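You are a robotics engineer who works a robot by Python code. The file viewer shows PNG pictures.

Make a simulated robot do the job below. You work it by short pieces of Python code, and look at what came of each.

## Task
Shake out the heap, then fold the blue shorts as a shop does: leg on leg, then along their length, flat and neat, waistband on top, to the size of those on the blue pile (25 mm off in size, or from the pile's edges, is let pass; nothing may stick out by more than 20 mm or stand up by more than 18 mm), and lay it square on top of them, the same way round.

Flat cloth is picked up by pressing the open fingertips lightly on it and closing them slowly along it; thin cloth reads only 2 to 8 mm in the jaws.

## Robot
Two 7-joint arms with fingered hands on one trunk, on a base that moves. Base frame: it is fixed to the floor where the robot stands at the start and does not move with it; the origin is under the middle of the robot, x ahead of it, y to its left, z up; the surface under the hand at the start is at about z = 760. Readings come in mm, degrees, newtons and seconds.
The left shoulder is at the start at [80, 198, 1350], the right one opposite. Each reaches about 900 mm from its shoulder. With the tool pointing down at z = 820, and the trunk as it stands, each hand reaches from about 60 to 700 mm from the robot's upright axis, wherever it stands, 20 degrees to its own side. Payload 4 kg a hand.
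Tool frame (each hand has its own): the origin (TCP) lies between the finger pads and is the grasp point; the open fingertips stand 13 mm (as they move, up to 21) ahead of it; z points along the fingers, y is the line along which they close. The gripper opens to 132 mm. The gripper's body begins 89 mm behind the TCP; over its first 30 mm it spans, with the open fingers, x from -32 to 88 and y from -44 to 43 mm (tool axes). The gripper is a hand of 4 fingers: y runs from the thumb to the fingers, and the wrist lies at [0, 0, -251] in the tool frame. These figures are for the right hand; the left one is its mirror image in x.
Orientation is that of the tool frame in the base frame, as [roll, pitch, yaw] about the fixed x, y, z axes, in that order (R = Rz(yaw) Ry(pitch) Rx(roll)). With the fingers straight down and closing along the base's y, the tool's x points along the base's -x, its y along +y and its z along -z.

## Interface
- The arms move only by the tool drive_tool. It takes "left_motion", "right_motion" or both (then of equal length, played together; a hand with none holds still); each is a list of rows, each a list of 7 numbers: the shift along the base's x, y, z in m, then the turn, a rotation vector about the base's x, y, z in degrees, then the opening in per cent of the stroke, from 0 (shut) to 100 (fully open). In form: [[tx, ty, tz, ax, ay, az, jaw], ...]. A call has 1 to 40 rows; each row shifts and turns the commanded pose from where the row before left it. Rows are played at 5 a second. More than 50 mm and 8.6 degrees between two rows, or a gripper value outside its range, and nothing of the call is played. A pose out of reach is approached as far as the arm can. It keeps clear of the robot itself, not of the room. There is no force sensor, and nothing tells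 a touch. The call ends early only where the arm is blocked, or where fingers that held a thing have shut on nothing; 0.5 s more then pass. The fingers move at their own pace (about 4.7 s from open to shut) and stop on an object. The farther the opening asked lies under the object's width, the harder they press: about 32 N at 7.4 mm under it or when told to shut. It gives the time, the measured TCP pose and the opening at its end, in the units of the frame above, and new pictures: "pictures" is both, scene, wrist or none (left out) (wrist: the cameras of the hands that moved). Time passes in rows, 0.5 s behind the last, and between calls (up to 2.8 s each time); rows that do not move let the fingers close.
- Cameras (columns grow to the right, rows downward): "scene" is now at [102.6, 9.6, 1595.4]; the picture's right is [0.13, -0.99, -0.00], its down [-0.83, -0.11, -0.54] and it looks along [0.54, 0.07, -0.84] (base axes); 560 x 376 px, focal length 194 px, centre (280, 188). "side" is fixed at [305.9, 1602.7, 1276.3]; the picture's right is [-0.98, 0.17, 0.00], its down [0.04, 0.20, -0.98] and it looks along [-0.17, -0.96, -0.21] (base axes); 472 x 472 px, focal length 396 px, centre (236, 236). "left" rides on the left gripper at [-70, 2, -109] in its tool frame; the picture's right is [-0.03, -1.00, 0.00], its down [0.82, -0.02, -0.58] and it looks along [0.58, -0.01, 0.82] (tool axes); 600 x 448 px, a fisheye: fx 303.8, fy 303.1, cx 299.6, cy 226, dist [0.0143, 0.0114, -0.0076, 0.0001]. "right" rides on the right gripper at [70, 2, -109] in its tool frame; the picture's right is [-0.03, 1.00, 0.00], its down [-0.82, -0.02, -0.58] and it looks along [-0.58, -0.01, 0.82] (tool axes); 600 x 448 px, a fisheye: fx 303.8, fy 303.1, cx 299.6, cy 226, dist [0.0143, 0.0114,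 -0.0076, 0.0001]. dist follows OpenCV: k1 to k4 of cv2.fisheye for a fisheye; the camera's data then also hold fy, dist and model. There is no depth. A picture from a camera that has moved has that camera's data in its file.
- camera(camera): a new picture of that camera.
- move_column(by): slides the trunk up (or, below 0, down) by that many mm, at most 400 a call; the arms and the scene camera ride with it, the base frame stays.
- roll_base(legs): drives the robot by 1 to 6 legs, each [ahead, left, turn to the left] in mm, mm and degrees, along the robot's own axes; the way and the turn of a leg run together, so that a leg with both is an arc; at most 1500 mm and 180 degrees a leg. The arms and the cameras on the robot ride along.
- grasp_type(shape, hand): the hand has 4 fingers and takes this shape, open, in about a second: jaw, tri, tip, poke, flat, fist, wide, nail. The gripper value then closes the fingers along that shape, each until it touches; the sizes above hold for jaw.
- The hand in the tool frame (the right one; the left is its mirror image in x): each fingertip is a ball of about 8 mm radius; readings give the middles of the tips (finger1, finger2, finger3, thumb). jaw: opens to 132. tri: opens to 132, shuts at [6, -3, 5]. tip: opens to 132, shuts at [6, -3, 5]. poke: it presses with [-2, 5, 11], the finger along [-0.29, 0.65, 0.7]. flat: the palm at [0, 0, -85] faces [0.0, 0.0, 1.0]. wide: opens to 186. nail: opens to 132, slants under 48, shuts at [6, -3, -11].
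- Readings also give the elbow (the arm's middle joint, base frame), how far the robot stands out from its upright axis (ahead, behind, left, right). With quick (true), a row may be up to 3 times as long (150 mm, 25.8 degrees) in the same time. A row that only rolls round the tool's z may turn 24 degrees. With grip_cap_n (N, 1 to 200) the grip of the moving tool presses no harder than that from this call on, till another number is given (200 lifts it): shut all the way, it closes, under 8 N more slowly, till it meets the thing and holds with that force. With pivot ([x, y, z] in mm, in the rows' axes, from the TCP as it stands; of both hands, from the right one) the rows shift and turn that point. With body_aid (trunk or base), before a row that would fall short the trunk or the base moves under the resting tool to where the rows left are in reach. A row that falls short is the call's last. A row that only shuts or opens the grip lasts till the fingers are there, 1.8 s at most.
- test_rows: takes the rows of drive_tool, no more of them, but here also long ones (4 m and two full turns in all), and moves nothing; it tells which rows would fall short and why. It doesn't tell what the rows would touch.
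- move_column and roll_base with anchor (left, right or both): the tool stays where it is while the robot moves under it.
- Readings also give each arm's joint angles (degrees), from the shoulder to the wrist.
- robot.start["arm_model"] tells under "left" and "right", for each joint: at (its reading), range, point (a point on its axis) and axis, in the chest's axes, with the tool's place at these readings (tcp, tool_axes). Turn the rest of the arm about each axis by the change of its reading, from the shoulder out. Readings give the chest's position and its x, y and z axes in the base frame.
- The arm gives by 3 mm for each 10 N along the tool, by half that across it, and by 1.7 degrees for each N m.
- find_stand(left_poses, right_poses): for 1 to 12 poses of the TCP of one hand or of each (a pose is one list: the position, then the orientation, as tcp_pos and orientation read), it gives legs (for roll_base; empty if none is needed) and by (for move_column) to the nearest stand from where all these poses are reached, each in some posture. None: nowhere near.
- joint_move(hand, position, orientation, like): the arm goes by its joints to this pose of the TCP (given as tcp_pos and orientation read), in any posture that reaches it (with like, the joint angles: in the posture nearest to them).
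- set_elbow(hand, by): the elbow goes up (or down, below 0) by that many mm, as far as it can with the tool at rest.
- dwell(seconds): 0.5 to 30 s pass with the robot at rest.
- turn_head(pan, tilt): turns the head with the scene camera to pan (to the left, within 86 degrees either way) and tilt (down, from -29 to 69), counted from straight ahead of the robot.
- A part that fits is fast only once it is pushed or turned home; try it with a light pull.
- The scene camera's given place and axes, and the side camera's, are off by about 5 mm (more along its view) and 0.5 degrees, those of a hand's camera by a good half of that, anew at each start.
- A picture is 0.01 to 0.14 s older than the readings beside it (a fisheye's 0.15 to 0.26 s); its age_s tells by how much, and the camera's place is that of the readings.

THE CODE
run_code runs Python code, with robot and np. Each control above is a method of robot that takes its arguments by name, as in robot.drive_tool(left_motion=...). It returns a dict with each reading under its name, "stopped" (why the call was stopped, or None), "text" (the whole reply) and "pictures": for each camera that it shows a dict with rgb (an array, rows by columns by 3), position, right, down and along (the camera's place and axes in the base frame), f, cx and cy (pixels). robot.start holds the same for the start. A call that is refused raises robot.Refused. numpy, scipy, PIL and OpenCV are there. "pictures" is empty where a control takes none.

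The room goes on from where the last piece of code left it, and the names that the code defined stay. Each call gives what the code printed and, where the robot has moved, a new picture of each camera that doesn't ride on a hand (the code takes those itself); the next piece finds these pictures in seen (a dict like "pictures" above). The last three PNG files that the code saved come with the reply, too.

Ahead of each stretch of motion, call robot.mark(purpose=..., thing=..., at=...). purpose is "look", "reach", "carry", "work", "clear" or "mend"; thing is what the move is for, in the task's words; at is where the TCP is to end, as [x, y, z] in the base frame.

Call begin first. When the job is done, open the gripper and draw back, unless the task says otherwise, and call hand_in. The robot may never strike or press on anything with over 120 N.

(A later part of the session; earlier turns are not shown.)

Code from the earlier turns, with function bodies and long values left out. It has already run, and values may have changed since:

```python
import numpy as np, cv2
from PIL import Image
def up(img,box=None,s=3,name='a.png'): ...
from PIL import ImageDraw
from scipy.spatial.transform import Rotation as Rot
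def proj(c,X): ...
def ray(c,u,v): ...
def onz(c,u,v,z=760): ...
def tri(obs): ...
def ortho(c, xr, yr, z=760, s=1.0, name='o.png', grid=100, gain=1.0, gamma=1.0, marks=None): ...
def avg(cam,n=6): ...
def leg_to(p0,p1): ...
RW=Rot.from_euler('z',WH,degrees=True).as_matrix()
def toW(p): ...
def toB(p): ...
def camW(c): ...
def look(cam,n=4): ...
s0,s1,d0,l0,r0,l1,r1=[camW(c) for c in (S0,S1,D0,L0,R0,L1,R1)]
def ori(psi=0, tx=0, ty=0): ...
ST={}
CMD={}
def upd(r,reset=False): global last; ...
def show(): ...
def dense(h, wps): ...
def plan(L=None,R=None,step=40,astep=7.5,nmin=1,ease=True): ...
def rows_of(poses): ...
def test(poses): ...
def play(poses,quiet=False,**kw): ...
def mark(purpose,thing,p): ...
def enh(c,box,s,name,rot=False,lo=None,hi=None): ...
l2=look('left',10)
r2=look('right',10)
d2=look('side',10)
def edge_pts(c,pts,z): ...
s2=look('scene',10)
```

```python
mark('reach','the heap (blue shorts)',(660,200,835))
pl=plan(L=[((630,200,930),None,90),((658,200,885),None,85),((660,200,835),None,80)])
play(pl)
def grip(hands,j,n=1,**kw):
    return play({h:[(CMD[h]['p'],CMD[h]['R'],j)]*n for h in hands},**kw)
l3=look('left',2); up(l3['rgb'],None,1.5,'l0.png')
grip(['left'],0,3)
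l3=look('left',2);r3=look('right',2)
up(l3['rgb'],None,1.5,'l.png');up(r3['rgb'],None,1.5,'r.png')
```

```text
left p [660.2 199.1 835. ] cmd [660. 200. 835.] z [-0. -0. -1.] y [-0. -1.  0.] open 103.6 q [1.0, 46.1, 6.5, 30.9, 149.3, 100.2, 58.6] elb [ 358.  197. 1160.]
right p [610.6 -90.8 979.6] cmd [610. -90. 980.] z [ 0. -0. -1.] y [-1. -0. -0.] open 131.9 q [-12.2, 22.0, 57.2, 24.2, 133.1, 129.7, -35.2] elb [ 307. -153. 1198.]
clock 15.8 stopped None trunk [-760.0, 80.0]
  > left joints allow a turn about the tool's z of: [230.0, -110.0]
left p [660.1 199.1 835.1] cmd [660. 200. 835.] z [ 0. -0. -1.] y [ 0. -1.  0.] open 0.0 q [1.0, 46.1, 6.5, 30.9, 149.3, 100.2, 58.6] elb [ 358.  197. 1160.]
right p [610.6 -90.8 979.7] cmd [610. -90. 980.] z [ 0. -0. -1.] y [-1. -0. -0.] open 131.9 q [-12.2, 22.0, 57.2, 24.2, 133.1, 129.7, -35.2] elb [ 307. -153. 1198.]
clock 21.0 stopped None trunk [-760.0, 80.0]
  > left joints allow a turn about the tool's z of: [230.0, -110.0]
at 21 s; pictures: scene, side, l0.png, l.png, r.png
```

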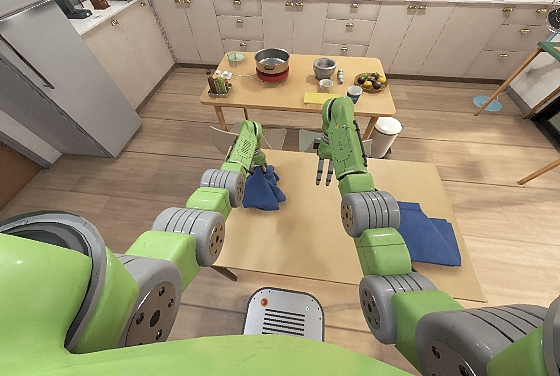

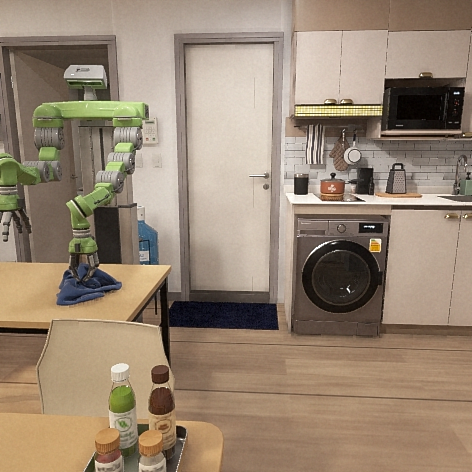

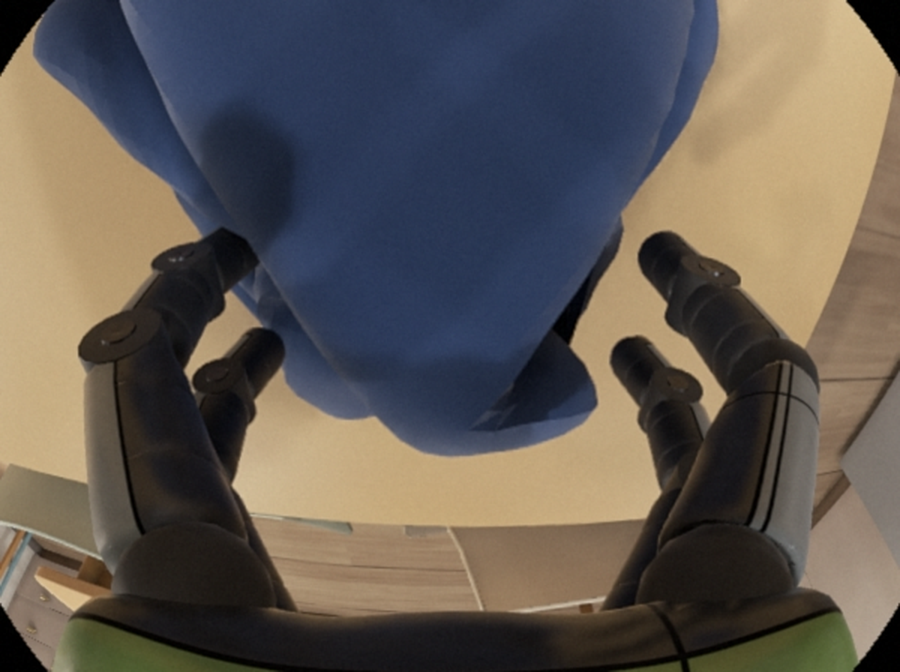

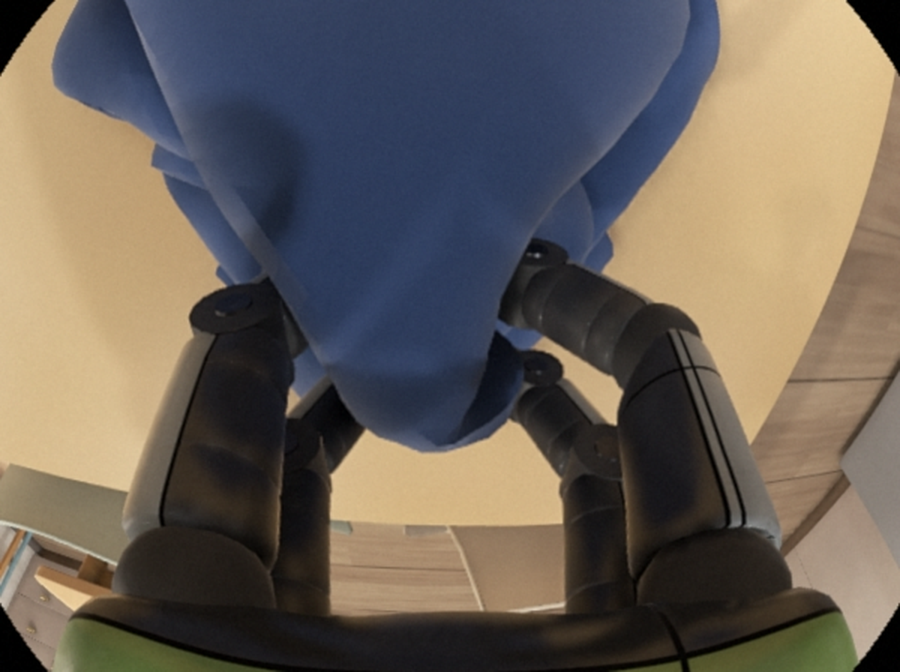

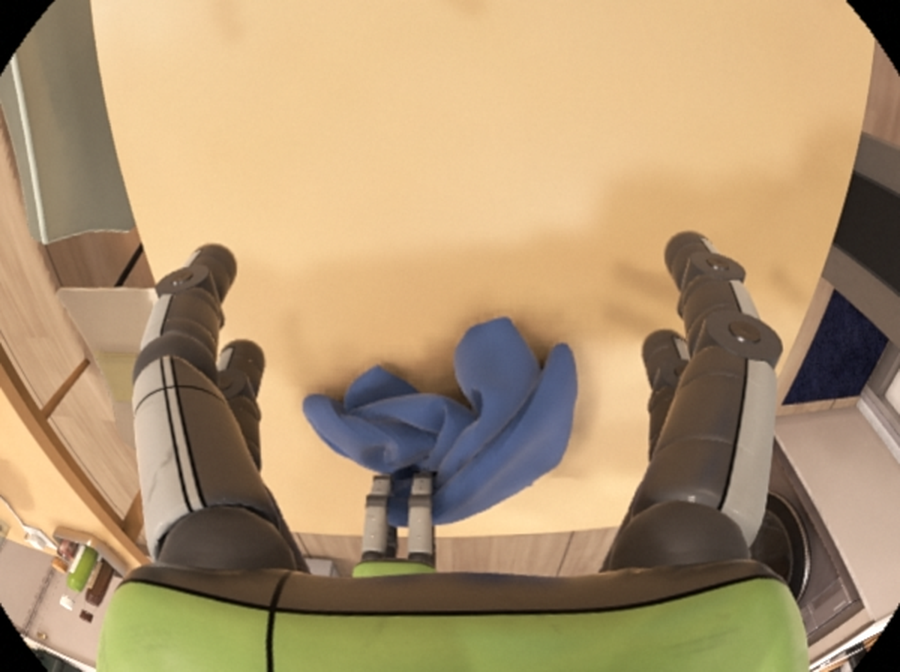

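```python
pl=plan(L=[((650,195,950),ori(180,0,-5)),((610,160,1150),ori(180,0,-30)),((570,130,1370),ori(180,0,-60))],
        R=[((590,-110,1000),ori(90,10,0)),((560,-140,1040),ori(90,28,0)),((540,-160,1080),ori(90,45,0))])
t=robot.test_rows(**rows_of(pl));print(t['text'])
if 'every row is in reach' in t['text']:
    mark('work','shake out the heap',(570,130,1370))
    play(pl)
    r3=look('right',3);l3=look('left',2)
    up(r3['rgb'][::-1,::-1],None,2,'r.png');up(l3['rgb'],None,1.5,'l.png')
    d3=look('side',4);up(d3['rgb'],(0,60,200,330),4,'d.png')
```

```text
every row is in reach
left fingertips at the last pose, as now bent (base frame): [[671.0, 30.0, 1352.0], [674.0, 48.0, 1383.0], [657.0, 52.0, 1383.0], [655.0, 33.0, 1352.0]]
right fingertips at the last pose, as now bent (base frame): [[929.0, -135.0, 1063.0], [904.0, -129.0, 1089.0], [939.0, 15.0, 1089.0], [963.0, 9.0, 1064.0]]
left p [ 569.3  129.1 1370.1] cmd [ 570.  130. 1370.] z [ 0.86 -0.   -0.5 ] y [-0. -1.  0.] open 0.0 q [-13.1, 6.0, 77.1, 87.4, 110.8, 143.7, 35.7] elb [ 264.  151. 1203.]
right p [ 540.  -161.3 1079.9] cmd [ 540. -160. 1080.] z [-0.    0.7  -0.71] y [-1. -0. -0.] open 131.9 q [16.2, 2.8, 76.9, 29.8, 162.5, 154.7, -63.3] elb [ 250. -252. 1192.]
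clock 27.5 stopped None trunk [-760.0, 80.0]
  > left joints allow a turn about the tool's z of: [220.0, -150.0]
  > right joints allow a turn about the tool's z of: [240.0, -110.0]
at 29 s; pictures: scene, side, r.png, l.png, d.png
```

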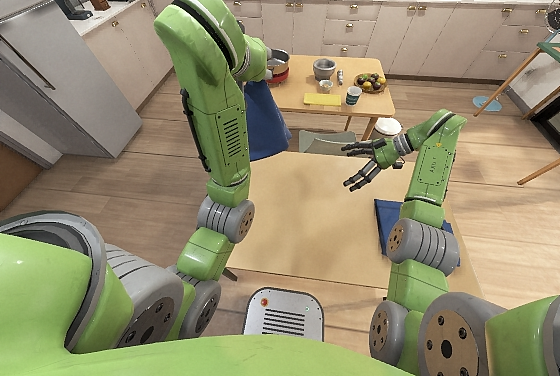

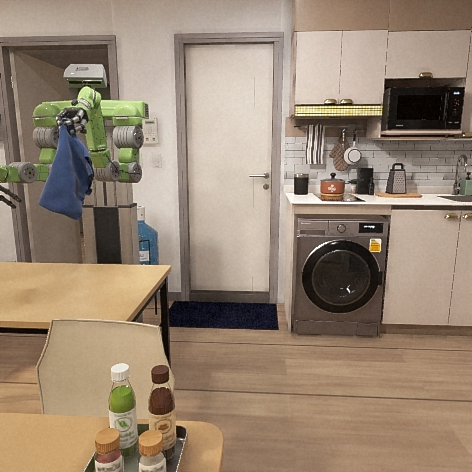

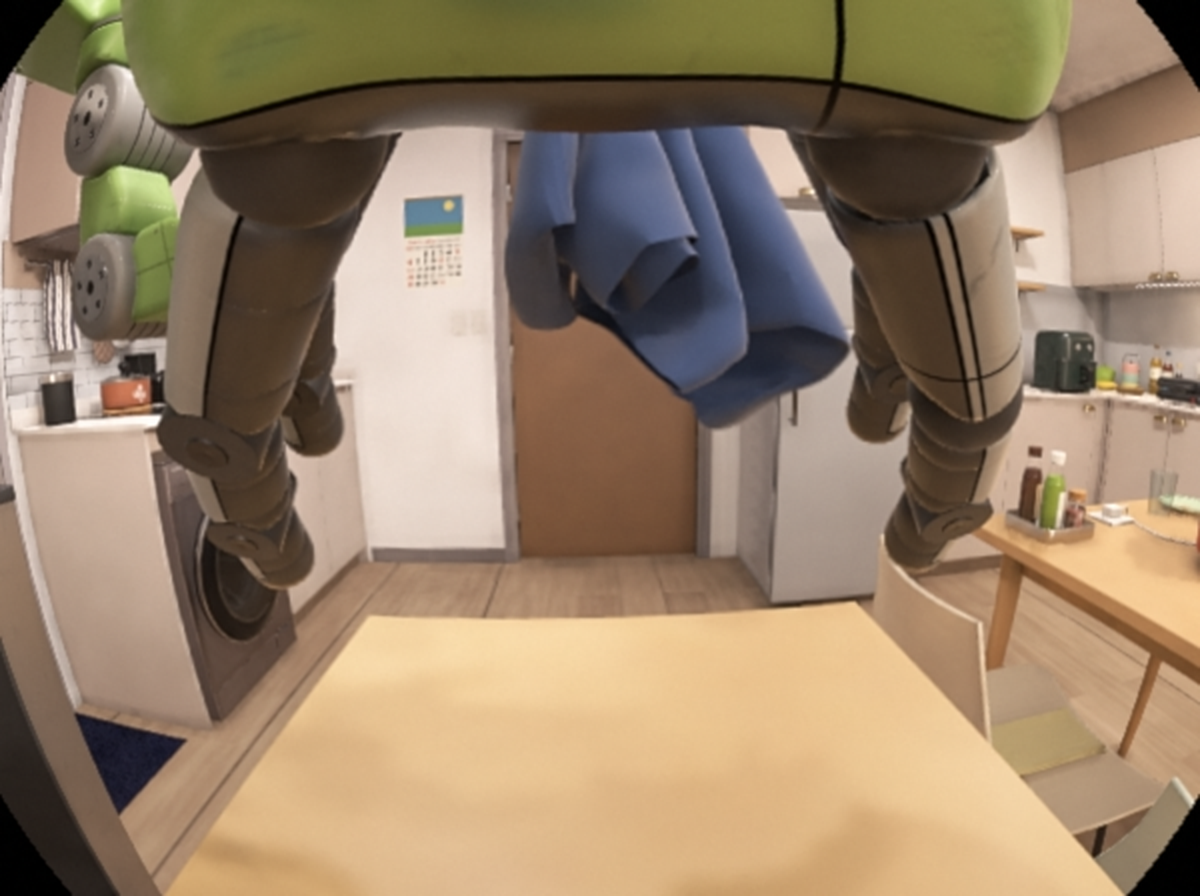

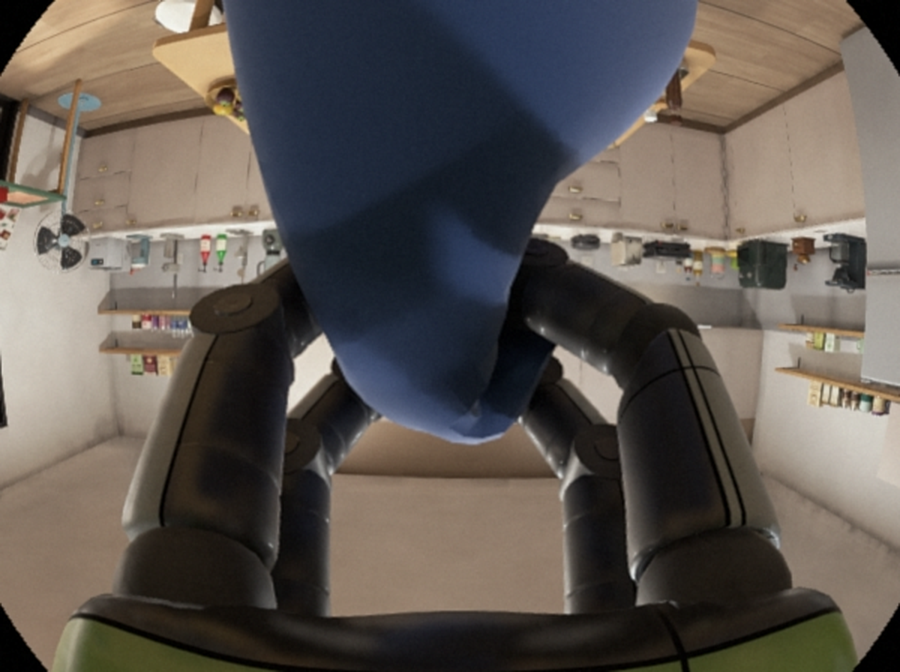

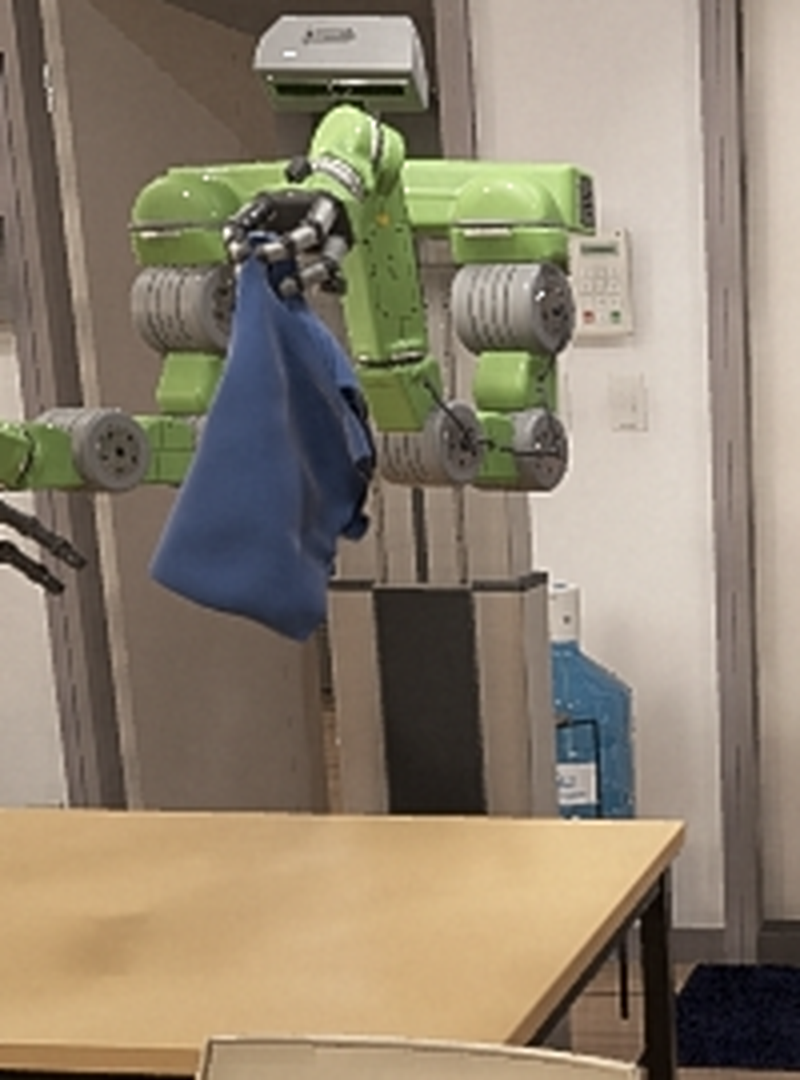

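```python
r3=look('right',10);d3=look('side',10);s3=look('scene',10)
def enh(c,box,s,name,rot=False,lo=None,hi=None,gray=False):
    a=c['rgb'][box[1]:box[3],box[0]:box[2]].astype(float)
    m=a[...,2]>a[...,0]+10
    g=a.mean(-1)
    l=np.percentile(g[m],.5) if lo is None else lo; h=np.percentile(g[m],99.5) if hi is None else hi
    o=np.clip((a-l*.6)/(h*1.25-l*.6),0,1)**.8*255
    im=Image.fromarray(o.astype(np.uint8)).resize((int(o.shape[1]*s),int(o.shape[0]*s)),Image.BICUBIC)
    if rot: im=im.rotate(180)
    d=ImageDraw.Draw(im)
    for u in range((box[0]//20+1)*20,box[2],20): d.text(((box[2]-u if rot else u-box[0])*s,0),'|%d'%u,fill=(255,0,0))
    for v in range((box[1]//20+1)*20,box[3],20): d.text((0,(box[3]-v if rot else v-box[1])*s-5),'-%d'%v,fill=(255,0,0))
    im.save(name)
enh(r3,(165,220,360,395),6,'r.png',rot=True);enh(d3,(25,105,110,230),8,'d.png');enh(s3,(230,70,305,170),10,'s.png')
```

```text
at 29 s; pictures: r.png, d.png, s.png
```

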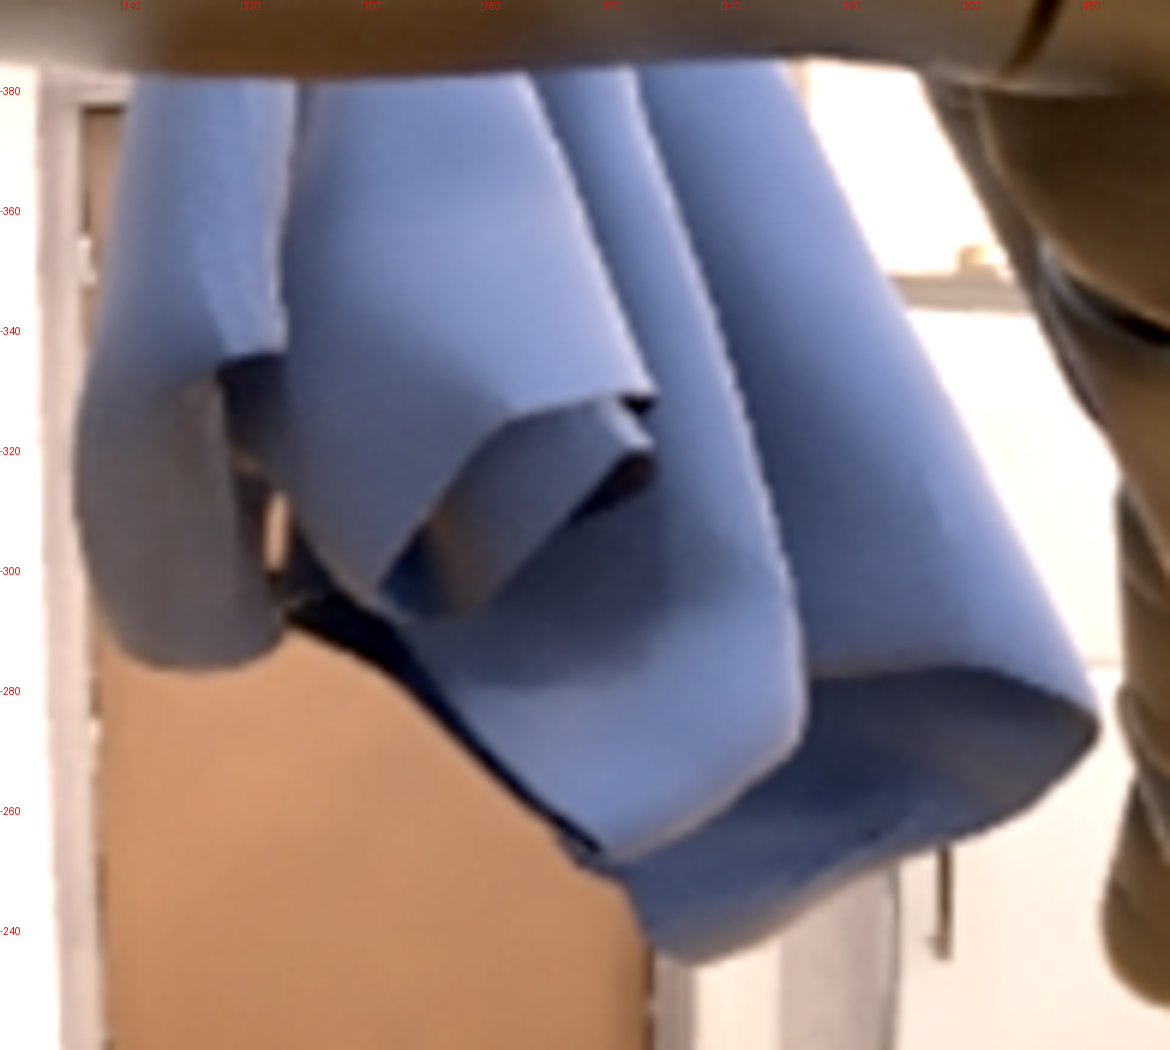

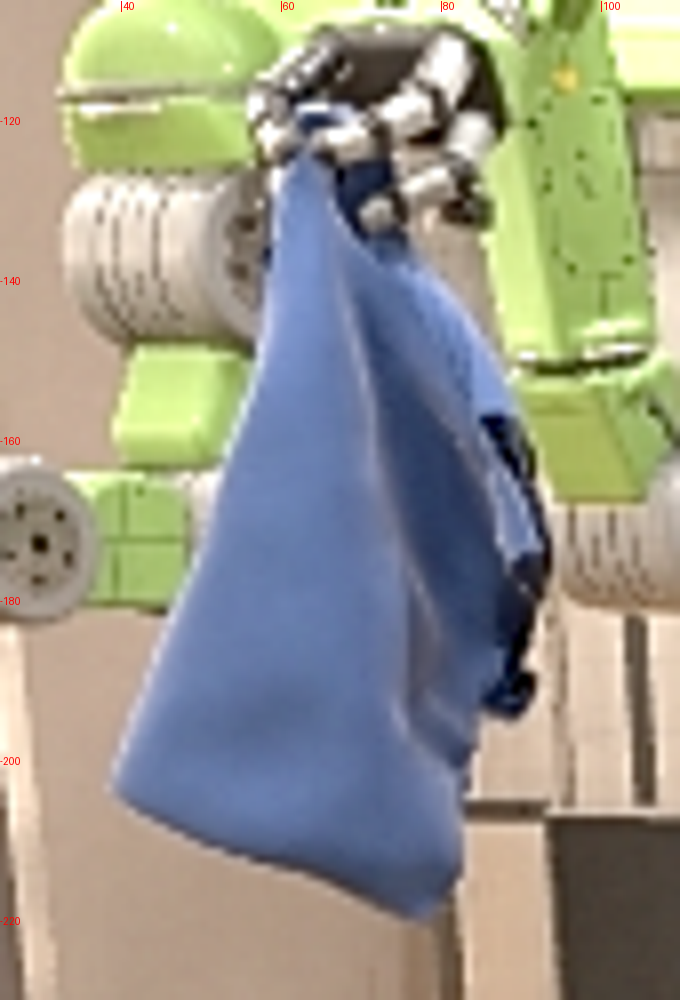

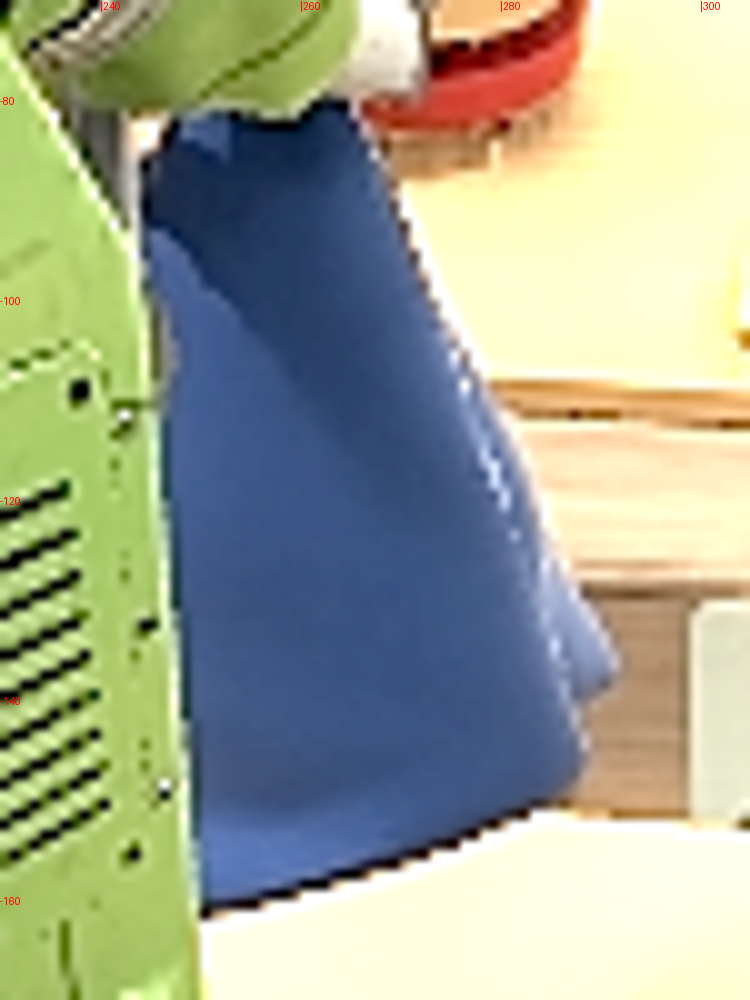

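```python
p=CMD['left']['p'].copy();Rm=CMD['left']['R']
seq=[]
for k in range(3):
    seq+=[(p+[0,0,-120],Rm,0),(p+[0,0,-120],Rm,0),(p,Rm,0),(p,Rm,0)]
seq+=[(p,Rm,0)]*3
mark('work','shake out the heap',p)
play({'left':seq},quick=True)
r4=look('right',6);d4=look('side',6);s4=look('scene',6)
up(r4['rgb'][::-1,::-1],None,2,'r.png');enh(d4,(15,105,120,270),6,'d.png');enh(s4,(220,70,315,190),8,'s.png')
```

```text
left p [ 569.1  129.4 1370.2] cmd [ 570.  130. 1370.] z [ 0.86 -0.   -0.5 ] y [-0. -1.  0.] open 0.0 q [-13.0, 7.2, 77.7, 86.3, 109.7, 145.1, 34.5] elb [ 267.  150. 1202.]
right p [ 540.1 -161.2 1079.3] cmd [ 540. -160. 1080.] z [-0.    0.7  -0.71] y [-1. -0. -0.] open 131.9 q [16.2, 2.9, 78.7, 28.0, 162.5, 154.8, -63.2] elb [ 250. -251. 1191.]
clock 32.8 stopped None trunk [-760.0, 80.0]
  > left joints allow a turn about the tool's z of: [220.0, -150.0]
at 35 s; pictures: scene, side, r.png, d.png, s.png
```

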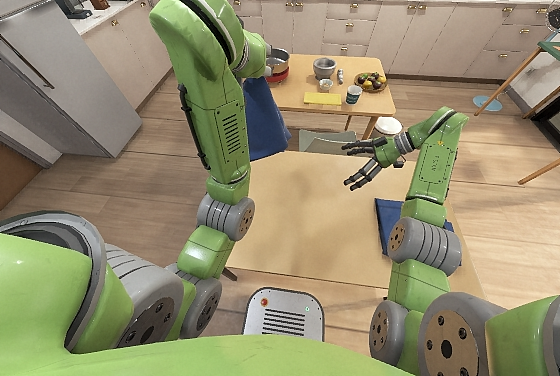

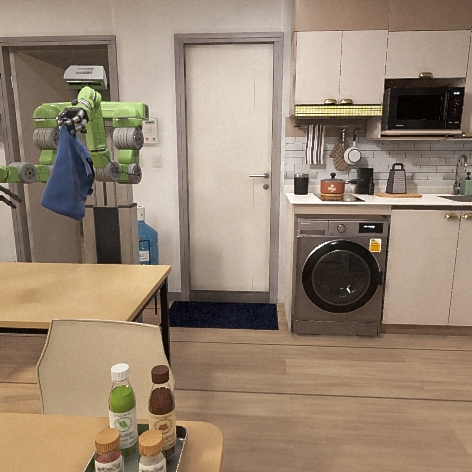

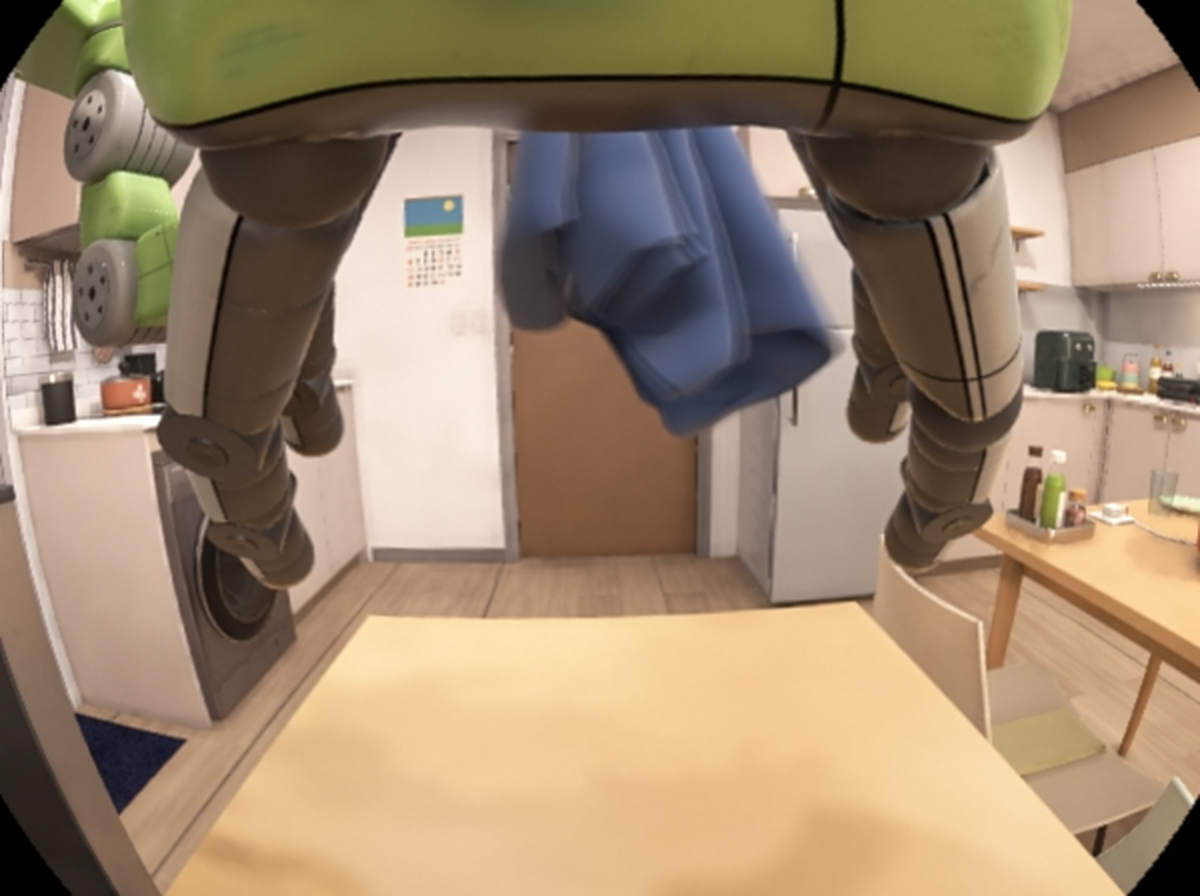

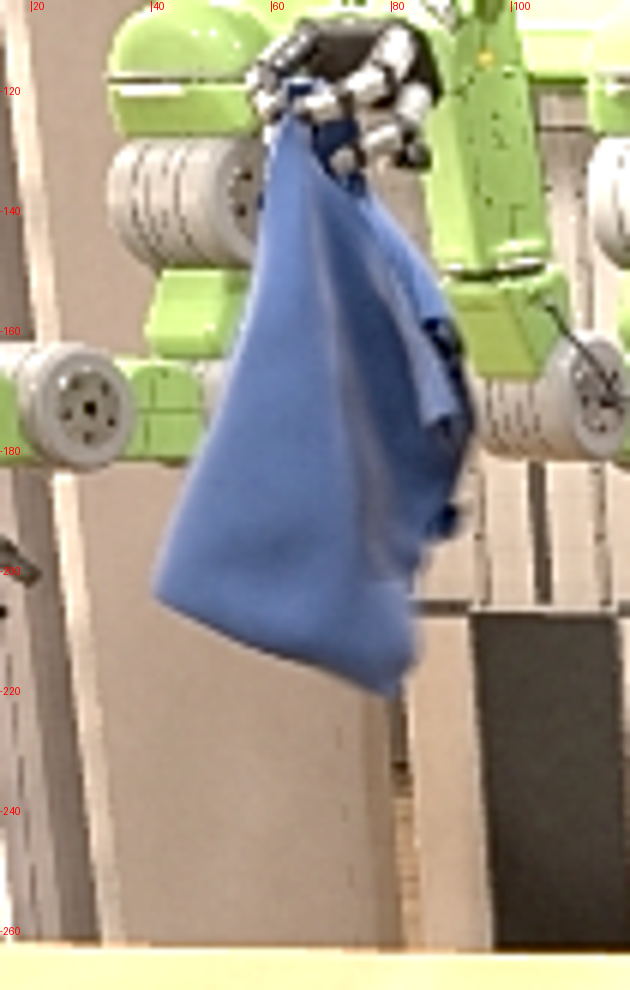

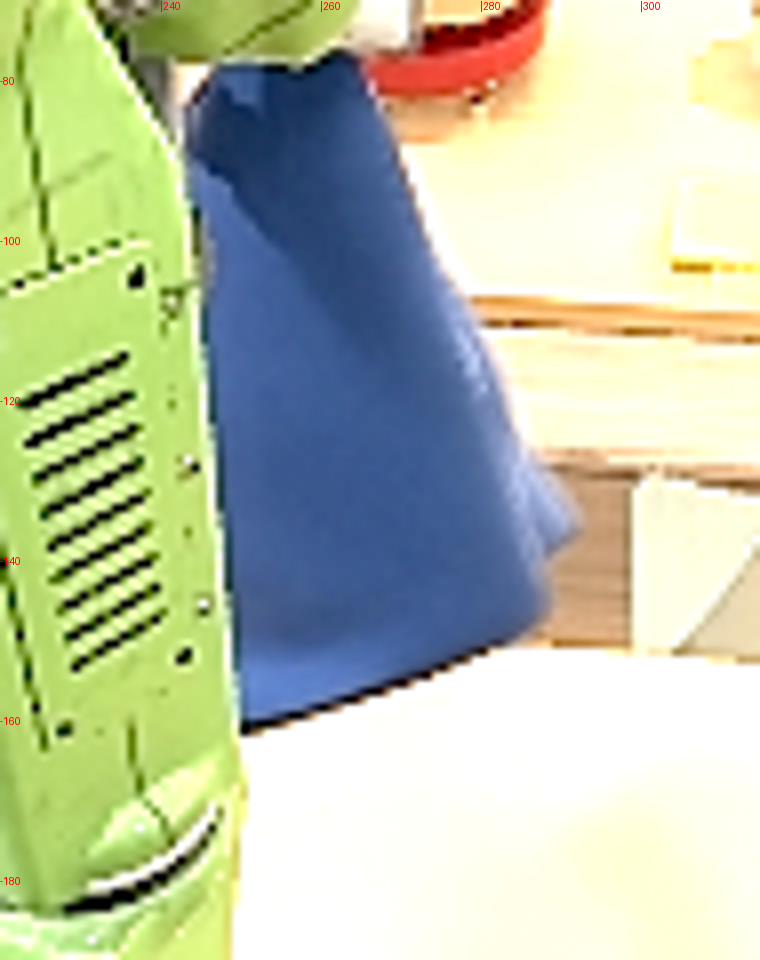

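```python
for i in range(8): robot.camera(camera='side')
r4=look('right',4);d4=look('side',4);s4=look('scene',4)
enh(r4,(165,220,360,395),6,'r.png',rot=True);enh(d4,(25,105,110,230),8,'d.png')
print('lowest',tri([(r3,245,235),(d3,78,219.5)]))
print('right tip',tri([(r3,178,273),(d3,39,203),(s3,292,137)]))
print('sharp',onz(r3,259,252,1020), 'near-right',tri([(r3,330,284),(s3,285,150)]))
print(last['clock'])
```

```text
lowest (array([ 631.97088741,  183.90175562, 1037.24981766]), [np.float64(0.8142682258478441), np.float64(0.8142682258481098)])
right tip (array([ 665.57087715,   40.91681954, 1097.54478987]), [np.float64(15.96279279179594), np.float64(19.38821127921409), np.float64(12.497361515352182)])
sharp [ 685.74736015  694.35520372 1020.        ] near-right (array([ 526.90676307,   43.81831752, 1129.14009754]), [np.float64(21.45137386164243), np.float64(21.451373861642214)])
32.8
at 39 s; pictures: r.png, d.png
```

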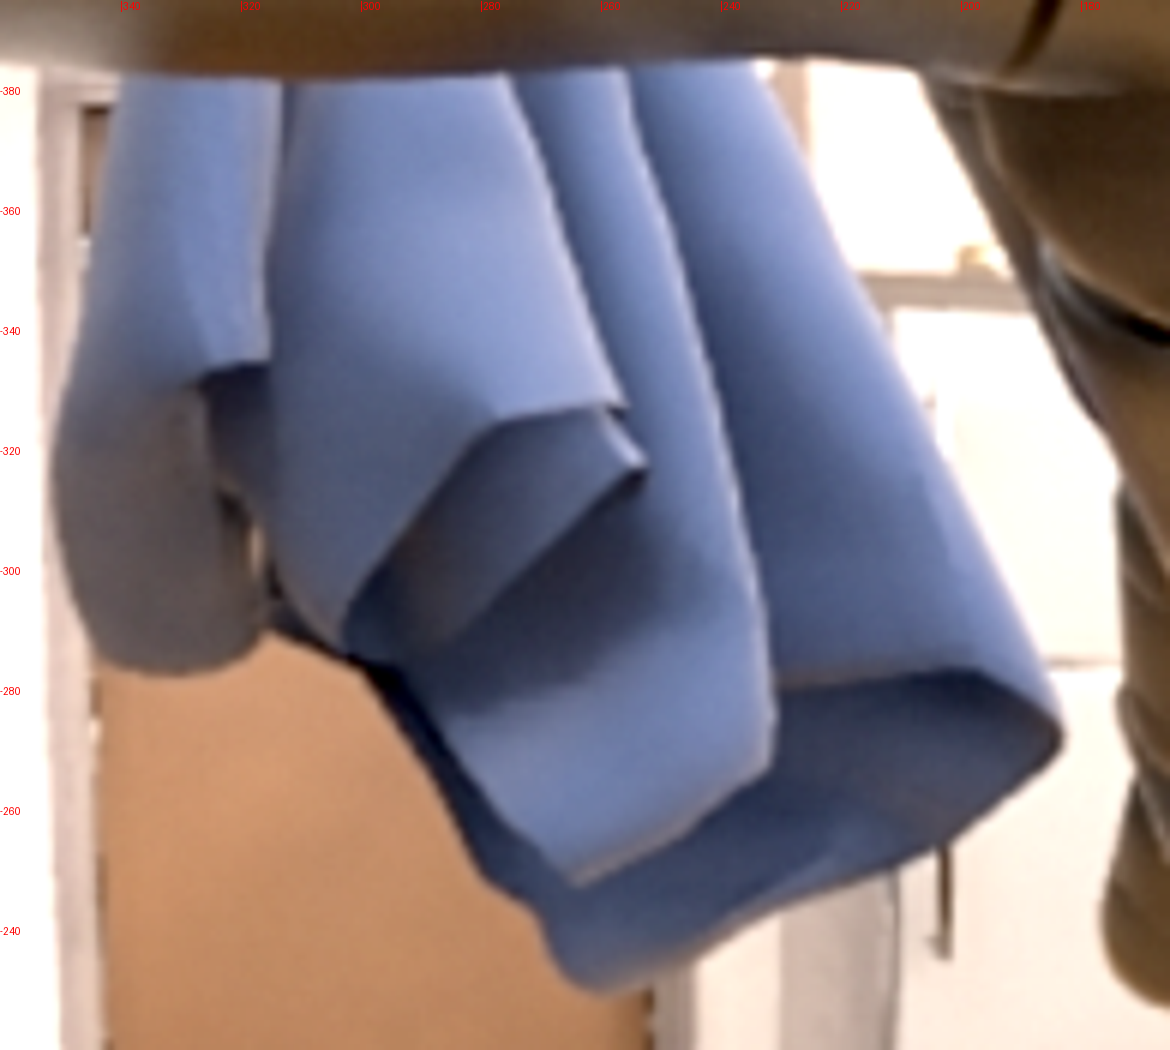

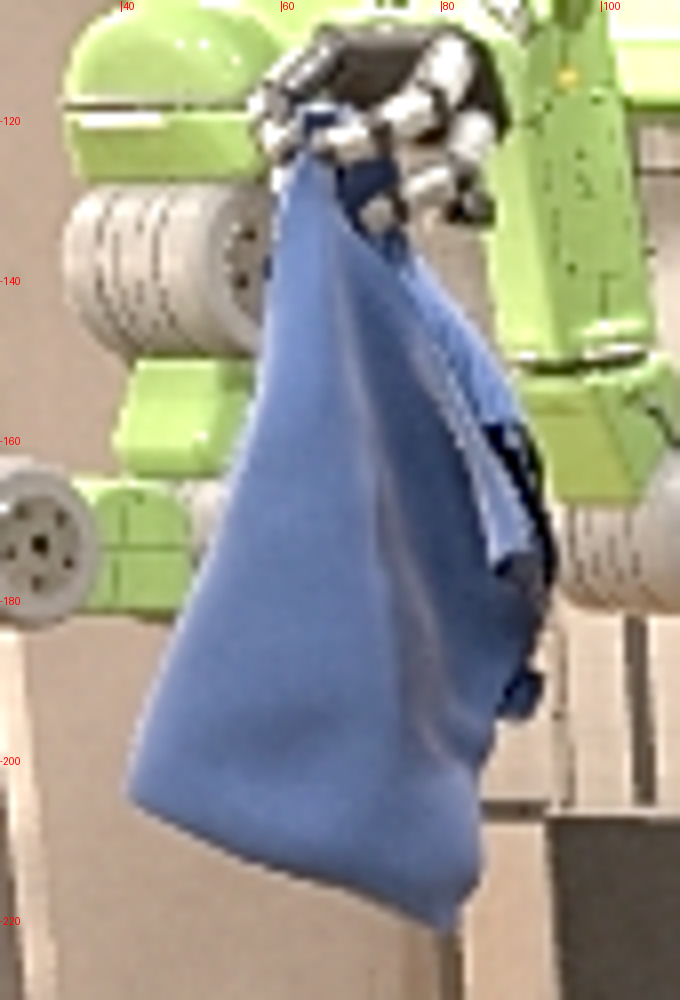

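```python
pl=plan(R=[((570,-110,1010),ori(90,70,0)),((600,-20,965),ori(90,92,0))])
t=robot.test_rows(**rows_of(pl));print(t['text'])
if 'every row is in reach' in t['text']:
    mark('reach','lowest corner of the shorts',(630,175,1050))
    play(pl)
    r5=look('right',4);d5=look('side',4)
    up(r5['rgb'][::-1,::-1],None,2,'r0.png');enh(r5,(170,170,400,395),5,'r.png',rot=True)
```

```text
right hand would fall short: row 2, 3, 4, 5, 6, 7, 8 (row 2: joint 5, 6 at its end (1 is at the shoulder); short by 11.0 mm and 3.0 degrees; the last pose is in reach with the trunk moved by -150.0 mm; with body_aid the robot looks for a place from which the rows are in reach)
right fingertips at the last pose, as now bent (base frame): [[792.0, -40.0, 947.0], [794.0, -40.0, 983.0], [829.0, 104.0, 983.0], [827.0, 104.0, 947.0]]
at 39 s; pictures: scene, side
```

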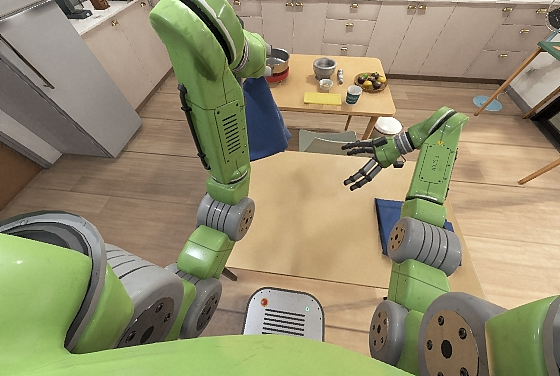

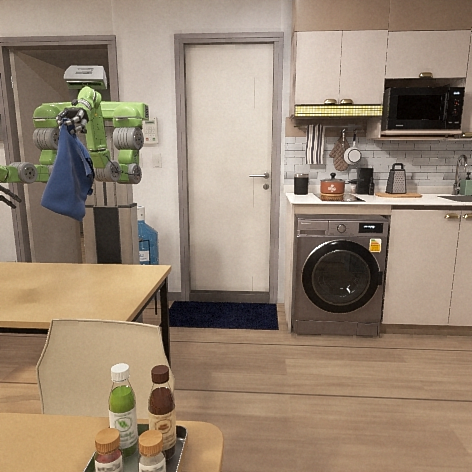

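```python
from scipy.optimize import least_squares
AM=robot.start['arm_model']
def chestW(r=None):
    r=r or last
    return toW(r['chest position']), RW.T@np.array(r['chest axes']).T
def fk(h,q,full=False,ch=None):
    m=AM[h]; Rm=np.eye(3); t=np.zeros(3); pts=[]
    for i in range(7):
        p=np.array(m['point'][i]); a=np.array(m['axis'][i]); a=a/np.linalg.norm(a)
        pts.append(Rm@p+t)
        Ri=Rot.from_rotvec(a*np.radians(q[i]-m['at'][i])).as_matrix()
        t=t+Rm@(p-Ri@p); Rm=Rm@Ri
    cp,cR=ch or chestW()
    P_=cp+cR@(Rm@np.array(m['tcp'])+t); R_=cR@Rm@np.array(m['tool_axes']).T
    if full: return P_,R_,[cp+cR@k for k in pts]
    return P_,R_
def ik(h,p,Rm,q0,ch=None,w=0.02):
    rg=np.array(AM[h]['range']); q0=np.clip(np.array(q0,float),rg[:,0]+1.01,rg[:,1]-1.01)
    def f(q):
        a,b=fk(h,q,ch=ch); return np.r_[a-p,5*Rot.from_matrix(b@Rm.T).as_rotvec(degrees=True),w*(q-q0)]
    s=least_squares(f,q0,bounds=(rg[:,0]+1,rg[:,1]-1),max_nfev=60); return s.x,np.linalg.norm(s.fun[:6])
for h in ('left','right'):
    a,b=fk(h,last[h+'_joint angles']); print(a.round(1),ST[h]['p'].round(1),np.degrees(Rot.from_matrix(b@ST[h]['R'].T).magnitude()))
def frame(z,x):
    z=np.array(z,float);z/=np.linalg.norm(z);x=np.array(x,float);x-=z*(x@z);x/=np.linalg.norm(x);return np.stack([x,np.cross(z,x),z],1)
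def zdir(az,el): return np.array([np.cos(np.radians(az))*np.cos(np.radians(el)),np.sin(np.radians(az))*np.cos(np.radians(el)),np.sin(np.radians(el))])
q=last['right_joint angles']
for az in (0,20,40,60,80):
    for el in (-45,-30,-15,0):
        z=zdir(az,el); x,e=ik('right',np.array([632,184,1050.])-z*120,frame(z,[0,0,-1]),q); print(az,el,x.round(),round(e,1))
```

```text
[ 567.9  129.6 1371.3] [ 569.1  129.4 1370.2] 0.12315797027872491
[ 539.  -161.3 1080. ] [ 540.1 -161.2 1079.3] 0.11983712042952054
0 -45 [-54.  16.  52.  59. 106. 117.  91.] 0.0
0 -30 [-60.   4.  49.  68. 101. 100. 107.] 0.0
0 -15 [-64.  -2.  42.  70.  90.  85. 128.] 0.0
0 0 [-65.  -2.  35.  62.  71.  77. 153.] 0.0
20 -45 [-45.   3.  59.  70. 128. 109.  72.] 0.0
20 -30 [-48. -11.  53.  86. 130.  85.  88.] 0.0
20 -15 [-51. -17.  40.  93. 124.  59. 111.] 0.0
20 0 [-52. -14.  24.  92.  98.  39. 149.] 0.1
40 -45 [-32.  -3.  66.  67. 153. 105.  51.] 0.0
40 -30 [-31.  -3.  33. 103. 163.  88.  57.] 0.1
40 -15 [-36.   7. -12. 129. 163.  60.  73.] 29.5
40 0 [-29. -50.  94.  36. 138. -18. 140.] 0.1
60 -45 [-21.  29.  15.  96. 163. 125.  21.] 0.2
60 -30 [-23.  33. -12. 123. 163. 118.  28.] 60.3
60 -15 [-30.  20. -12. 131. 163.  94.  46.] 121.1
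60 0 [-11. -26.  94.   4. 123. -61. 171.] 11.8
80 -45 [-16.  53. -12.  93. 163. 141.  -8.] 27.3
80 -30 [-13.  48. -12. 103. 163. 145. -10.] 98.0
80 -15 [-10.  45. -12. 106. 163. 151. -16.] 172.4
80 0 [ -3.  45. -12.  96. 163. 163. -38.] 244.3
at 39 s; pictures: none, as the robot has not moved
```

```python
def F(az,el,roll=0,h='right'):
    # fingers along (az,el); roll 0 = camera under the hand
    z=zdir(az,el); x=np.cross(np.cross(z,[0,0,-1.]),z) if abs(el)<89 else -zdir(az,0)
    M=frame(z,x if h=='right' else -x)
    return M@Rot.from_euler('z',roll,degrees=True).as_matrix()
def sim(poses):
    for h,ps in poses.items():
        q=last[h+'_joint angles']
        for i,(p,Rm,j) in enumerate(ps):
            q,e=ik(h,p,Rm,q)
            if i%4==3 or i==len(ps)-1 or e>2: print(h,i,q.round(),round(e,1),'elbow',fk(h,q,True)[2][3].round())
pl=plan(R=[((530,-40,1010),F(50,-30)),((510,90,965),F(20,-8))])
sim(pl)
t=robot.test_rows(**rows_of(pl));print(t['text'])
if 'every row is in reach' in t['text']:
    mark('reach','lowest corner of the shorts',(630,175,1050))
    play(pl)
    r5=look('right',4);d5=look('side',4)
    up(r5['rgb'][::-1,::-1],None,2,'r0.png');enh(r5,(170,170,400,395),5,'r.png',rot=True)
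```

```text
right 1 [ 14.  21.  11.  98. 163. 163. -45.] 6.1 elbow [ 252. -246. 1066.]
right 2 [ 12.  29. -12. 116. 163. 161. -35.] 32.0 elbow [ 242. -237. 1051.]
right 3 [  8.  26. -12. 123. 163. 154. -21.] 57.8 elbow [ 227. -223. 1041.]
right 4 [  1.  21. -12. 130. 163. 141.  -3.] 76.4 elbow [ 204. -204. 1031.]
right 5 [ -8.  15. -12. 136. 163. 122.  19.] 84.4 elbow [ 165. -189. 1019.]
right 6 [-19.   5. -12. 138. 163.  95.  42.] 82.0 elbow [ 109. -191. 1009.]
right 7 [-28.  -4. -12. 134. 163.  65.  65.] 64.9 elbow [  60. -211. 1008.]
right 8 [-32.  -7. -12. 128. 163.  44.  80.] 36.4 elbow [  43. -223. 1010.]
right 9 [-33.  -7. -14. 123. 163.  31.  90.] 2.3 elbow [  42. -225. 1011.]
right 11 [-47.  -2. -15. 113. 108.  34. 145.] 0.0 elbow [  64. -217. 1008.]
right hand would fall short: row 2, 3, 4, 5, 6, 7, 8, 9, 10, 11, 12 (row 2: joint 5, 6 at its end (1 is at the shoulder); short by 7.0 mm and 2.0 degrees; another posture of the arm reaches the last pose; with body_aid the robot looks for a place from which the rows are in reach)
right fingertips at the last pose, as now bent (base frame): [[613.0, -36.0, 946.0], [613.0, -31.0, 982.0], [760.0, -15.0, 982.0], [761.0, -20.0, 946.0]]
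at 39 s; pictures: scene, side
```

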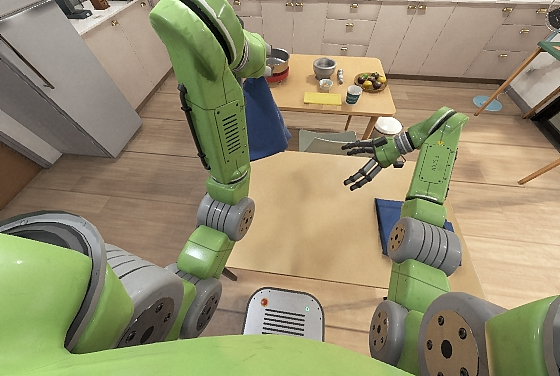

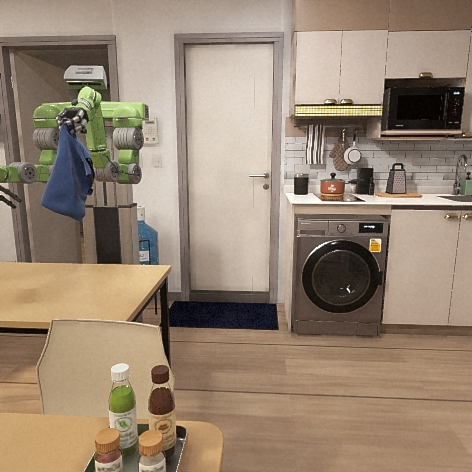

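```python
def ikbest(h,p,Rm,seeds):
    best=None
    for s in seeds:
        q,e=ik(h,np.array(p,float),Rm,s)
        if best is None or e<best[1]-0.3: best=(q,e)
        if e<.5: break
    return best
qL=last['left_joint angles'];qR=last['right_joint angles']
for p in [(570,130,1370),(570,130,1300),(500,100,1370),(620,50,1300),(550,50,1450)]:
    for el in (-90,-70,-50):
        q,e=ikbest('left',p,F(0,el,h='left'),[qL,[0,70,60,30,110,160,20]]); print(p,el,q.round(),round(e,1))
print()
for az in (-20,-40,-60,-80):
    q,e=ikbest('left',(570,0,1370),F(az,-30,h='left'),[qL]); print(az,q.round(),round(e,1))
print()
for az,el in ((40,0),(60,0),(80,0),(100,0),(80,20),(60,-30),(90,-45),(0,-90)):
    q,e=ikbest('right',(620,100,1060),F(az,el),[[-20,0,60,40,0,-100,0],[-20,0,60,40,-60,-100,100],[-20,0,60,40,60,-100,-100]]); print(az,el,q.round(),round(e,1))
```

```text
(570, 130, 1370) -90 [ -7.  49.  82.   3. 107. 163.  24.] 109.5
(570, 130, 1370) -70 [ -9.  44.  94.   3. 103. 163.  23.] 36.5
(570, 130, 1370) -50 [-11.  18.  94.  47.  98. 163.  21.] 13.4
(570, 130, 1300) -90 [ -7.  34.  93.   3. 107. 163.  24.] 76.8
(570, 130, 1300) -70 [ -9.  33.  94.  11. 103. 163.  23.] 30.6
(570, 130, 1300) -50 [-11.   3.  91.  62. 103. 158.  26.] 0.0
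(500, 100, 1370) -90 [-12.  39.  94.   3. 107. 163.  29.] 142.1
(500, 100, 1370) -70 [-15.  44.  94.   3.  99. 163.  28.] 96.3
(500, 100, 1370) -50 [-22.   1.  94.  70.  87. 163.  23.] 56.7
(620, 50, 1300) -90 [-15.  88.  27.   3. 107. 163.  32.] 36.4
(620, 50, 1300) -70 [-17.  42.  79.  17. 100. 163.  30.] 0.0
(620, 50, 1300) -50 [-21.  23.  70.  60. 102. 152.  37.] 0.0
(550, 50, 1450) -90 [-17. 123.  -4.   3. 107. 163.  34.] 83.4
(550, 50, 1450) -70 [-20.  53.  91.   3.  97. 163.  31.] 66.5
(550, 50, 1450) -50 [-25.  45.  94.  18.  88. 163.  27.] 20.2

-20 [-22.  15.  69.  85. 123. 140.  36.] 0.0
-40 [ -9.  19.  65.  85. 153. 141.  29.] 0.0
-60 [ -1.  64. -11. 121. 163. 162.  12.] 5.7
-80 [ -2.  39.  58.  57. 163. 163. -15.] 53.2

40 0 [ -22.   -3.   18.   88.   62.  -26. -137.] 0.1
60 0 [ -12.    2.   27.   71.   98.  -58. -153.] 0.0
80 0 [  -7.   18.   26.   47.  115.  -88. -153.] 0.0
100 0 [  -6.   64.  -12.   19.  127. -115. -161.] 4.2
80 20 [ -8.  31.  11.  31. -94.  96. -52.] 0.1
60 -30 [ -15.    1.   47.   66.   65.  -82. -110.] 0.0
90 -45 [ -13.   30.   40.   39.   82. -116. -120.] 0.0
0 -90 [ -30.   58.   31.   11.   43. -124.  -17.] 0.0
at 39 s; pictures: none, as the robot has not moved
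```

```python
def jpath(h,qs,n=40):
    qs=[np.array(last[h+'_joint angles'])]+[np.array(q,float) for q in qs]
    out=[]
    for a,b in zip(qs[:-1],qs[1:]):
        for t in np.linspace(0,1,n+1)[1:]: out.append(fk(h,a+(b-a)*t))
    return out
pT=np.array([605,-10,985.]);RT=F(78,3)
qT,e=ik('right',pT,RT,[-7,18,26,47,115,-88,-153]);print(qT.round(),e)
for p_,R_ in jpath('right',[qT],10): print(p_.round(),R_[:,2].round(2),R_[:,0].round(2))
print(fk('right',qT,True)[2])
```

```text
[   6.   20.   17.   40.  126. -103. -161.] 0.006263857247356042
[ 586. -235.  999.] [ 0.14  0.39 -0.91] [ 0.32 -0.89 -0.33]
[ 639. -314.  960.] [ 0.32  0.05 -0.95] [ 0.57 -0.81  0.15]
[ 696. -377.  961.] [ 0.52 -0.23 -0.82] [ 0.69 -0.46  0.56]
[ 750. -408.  992.] [ 0.72 -0.39 -0.58] [0.65 0.07 0.76]
[ 795. -396. 1038.] [ 0.89 -0.37 -0.28] [0.46 0.59 0.67]
[ 820. -340. 1079.] [ 0.98 -0.19 -0.  ] [0.18 0.93 0.32]
[ 815. -252. 1099.] [0.97 0.13 0.19] [-0.1   0.98 -0.15]
[ 777. -153. 1090.] [0.83 0.48 0.26] [-0.25  0.76 -0.6 ]
[ 704.  -65. 1050.] [0.57 0.8  0.21] [-0.22  0.39 -0.9 ]
[605. -10. 985.] [0.21 0.98 0.05] [ 0.01  0.05 -1.  ]
[array([  80.55933653, -201.06208947, 1447.24104   ]), array([  80.38098908, -201.0020616 , 1347.24076424]), array([ 137.08109576, -207.47546863, 1189.25925615]), array([ 266.21979914, -222.3981165 , 1076.99720314]), array([ 352.41919358, -232.32132029, 1019.49784471]), array([ 552.95000802, -255.48980209,  971.79598591]), array([ 567.44357963, -187.10640026,  975.46616697])]
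at 39 s; pictures: none, as the robot has not moved
```

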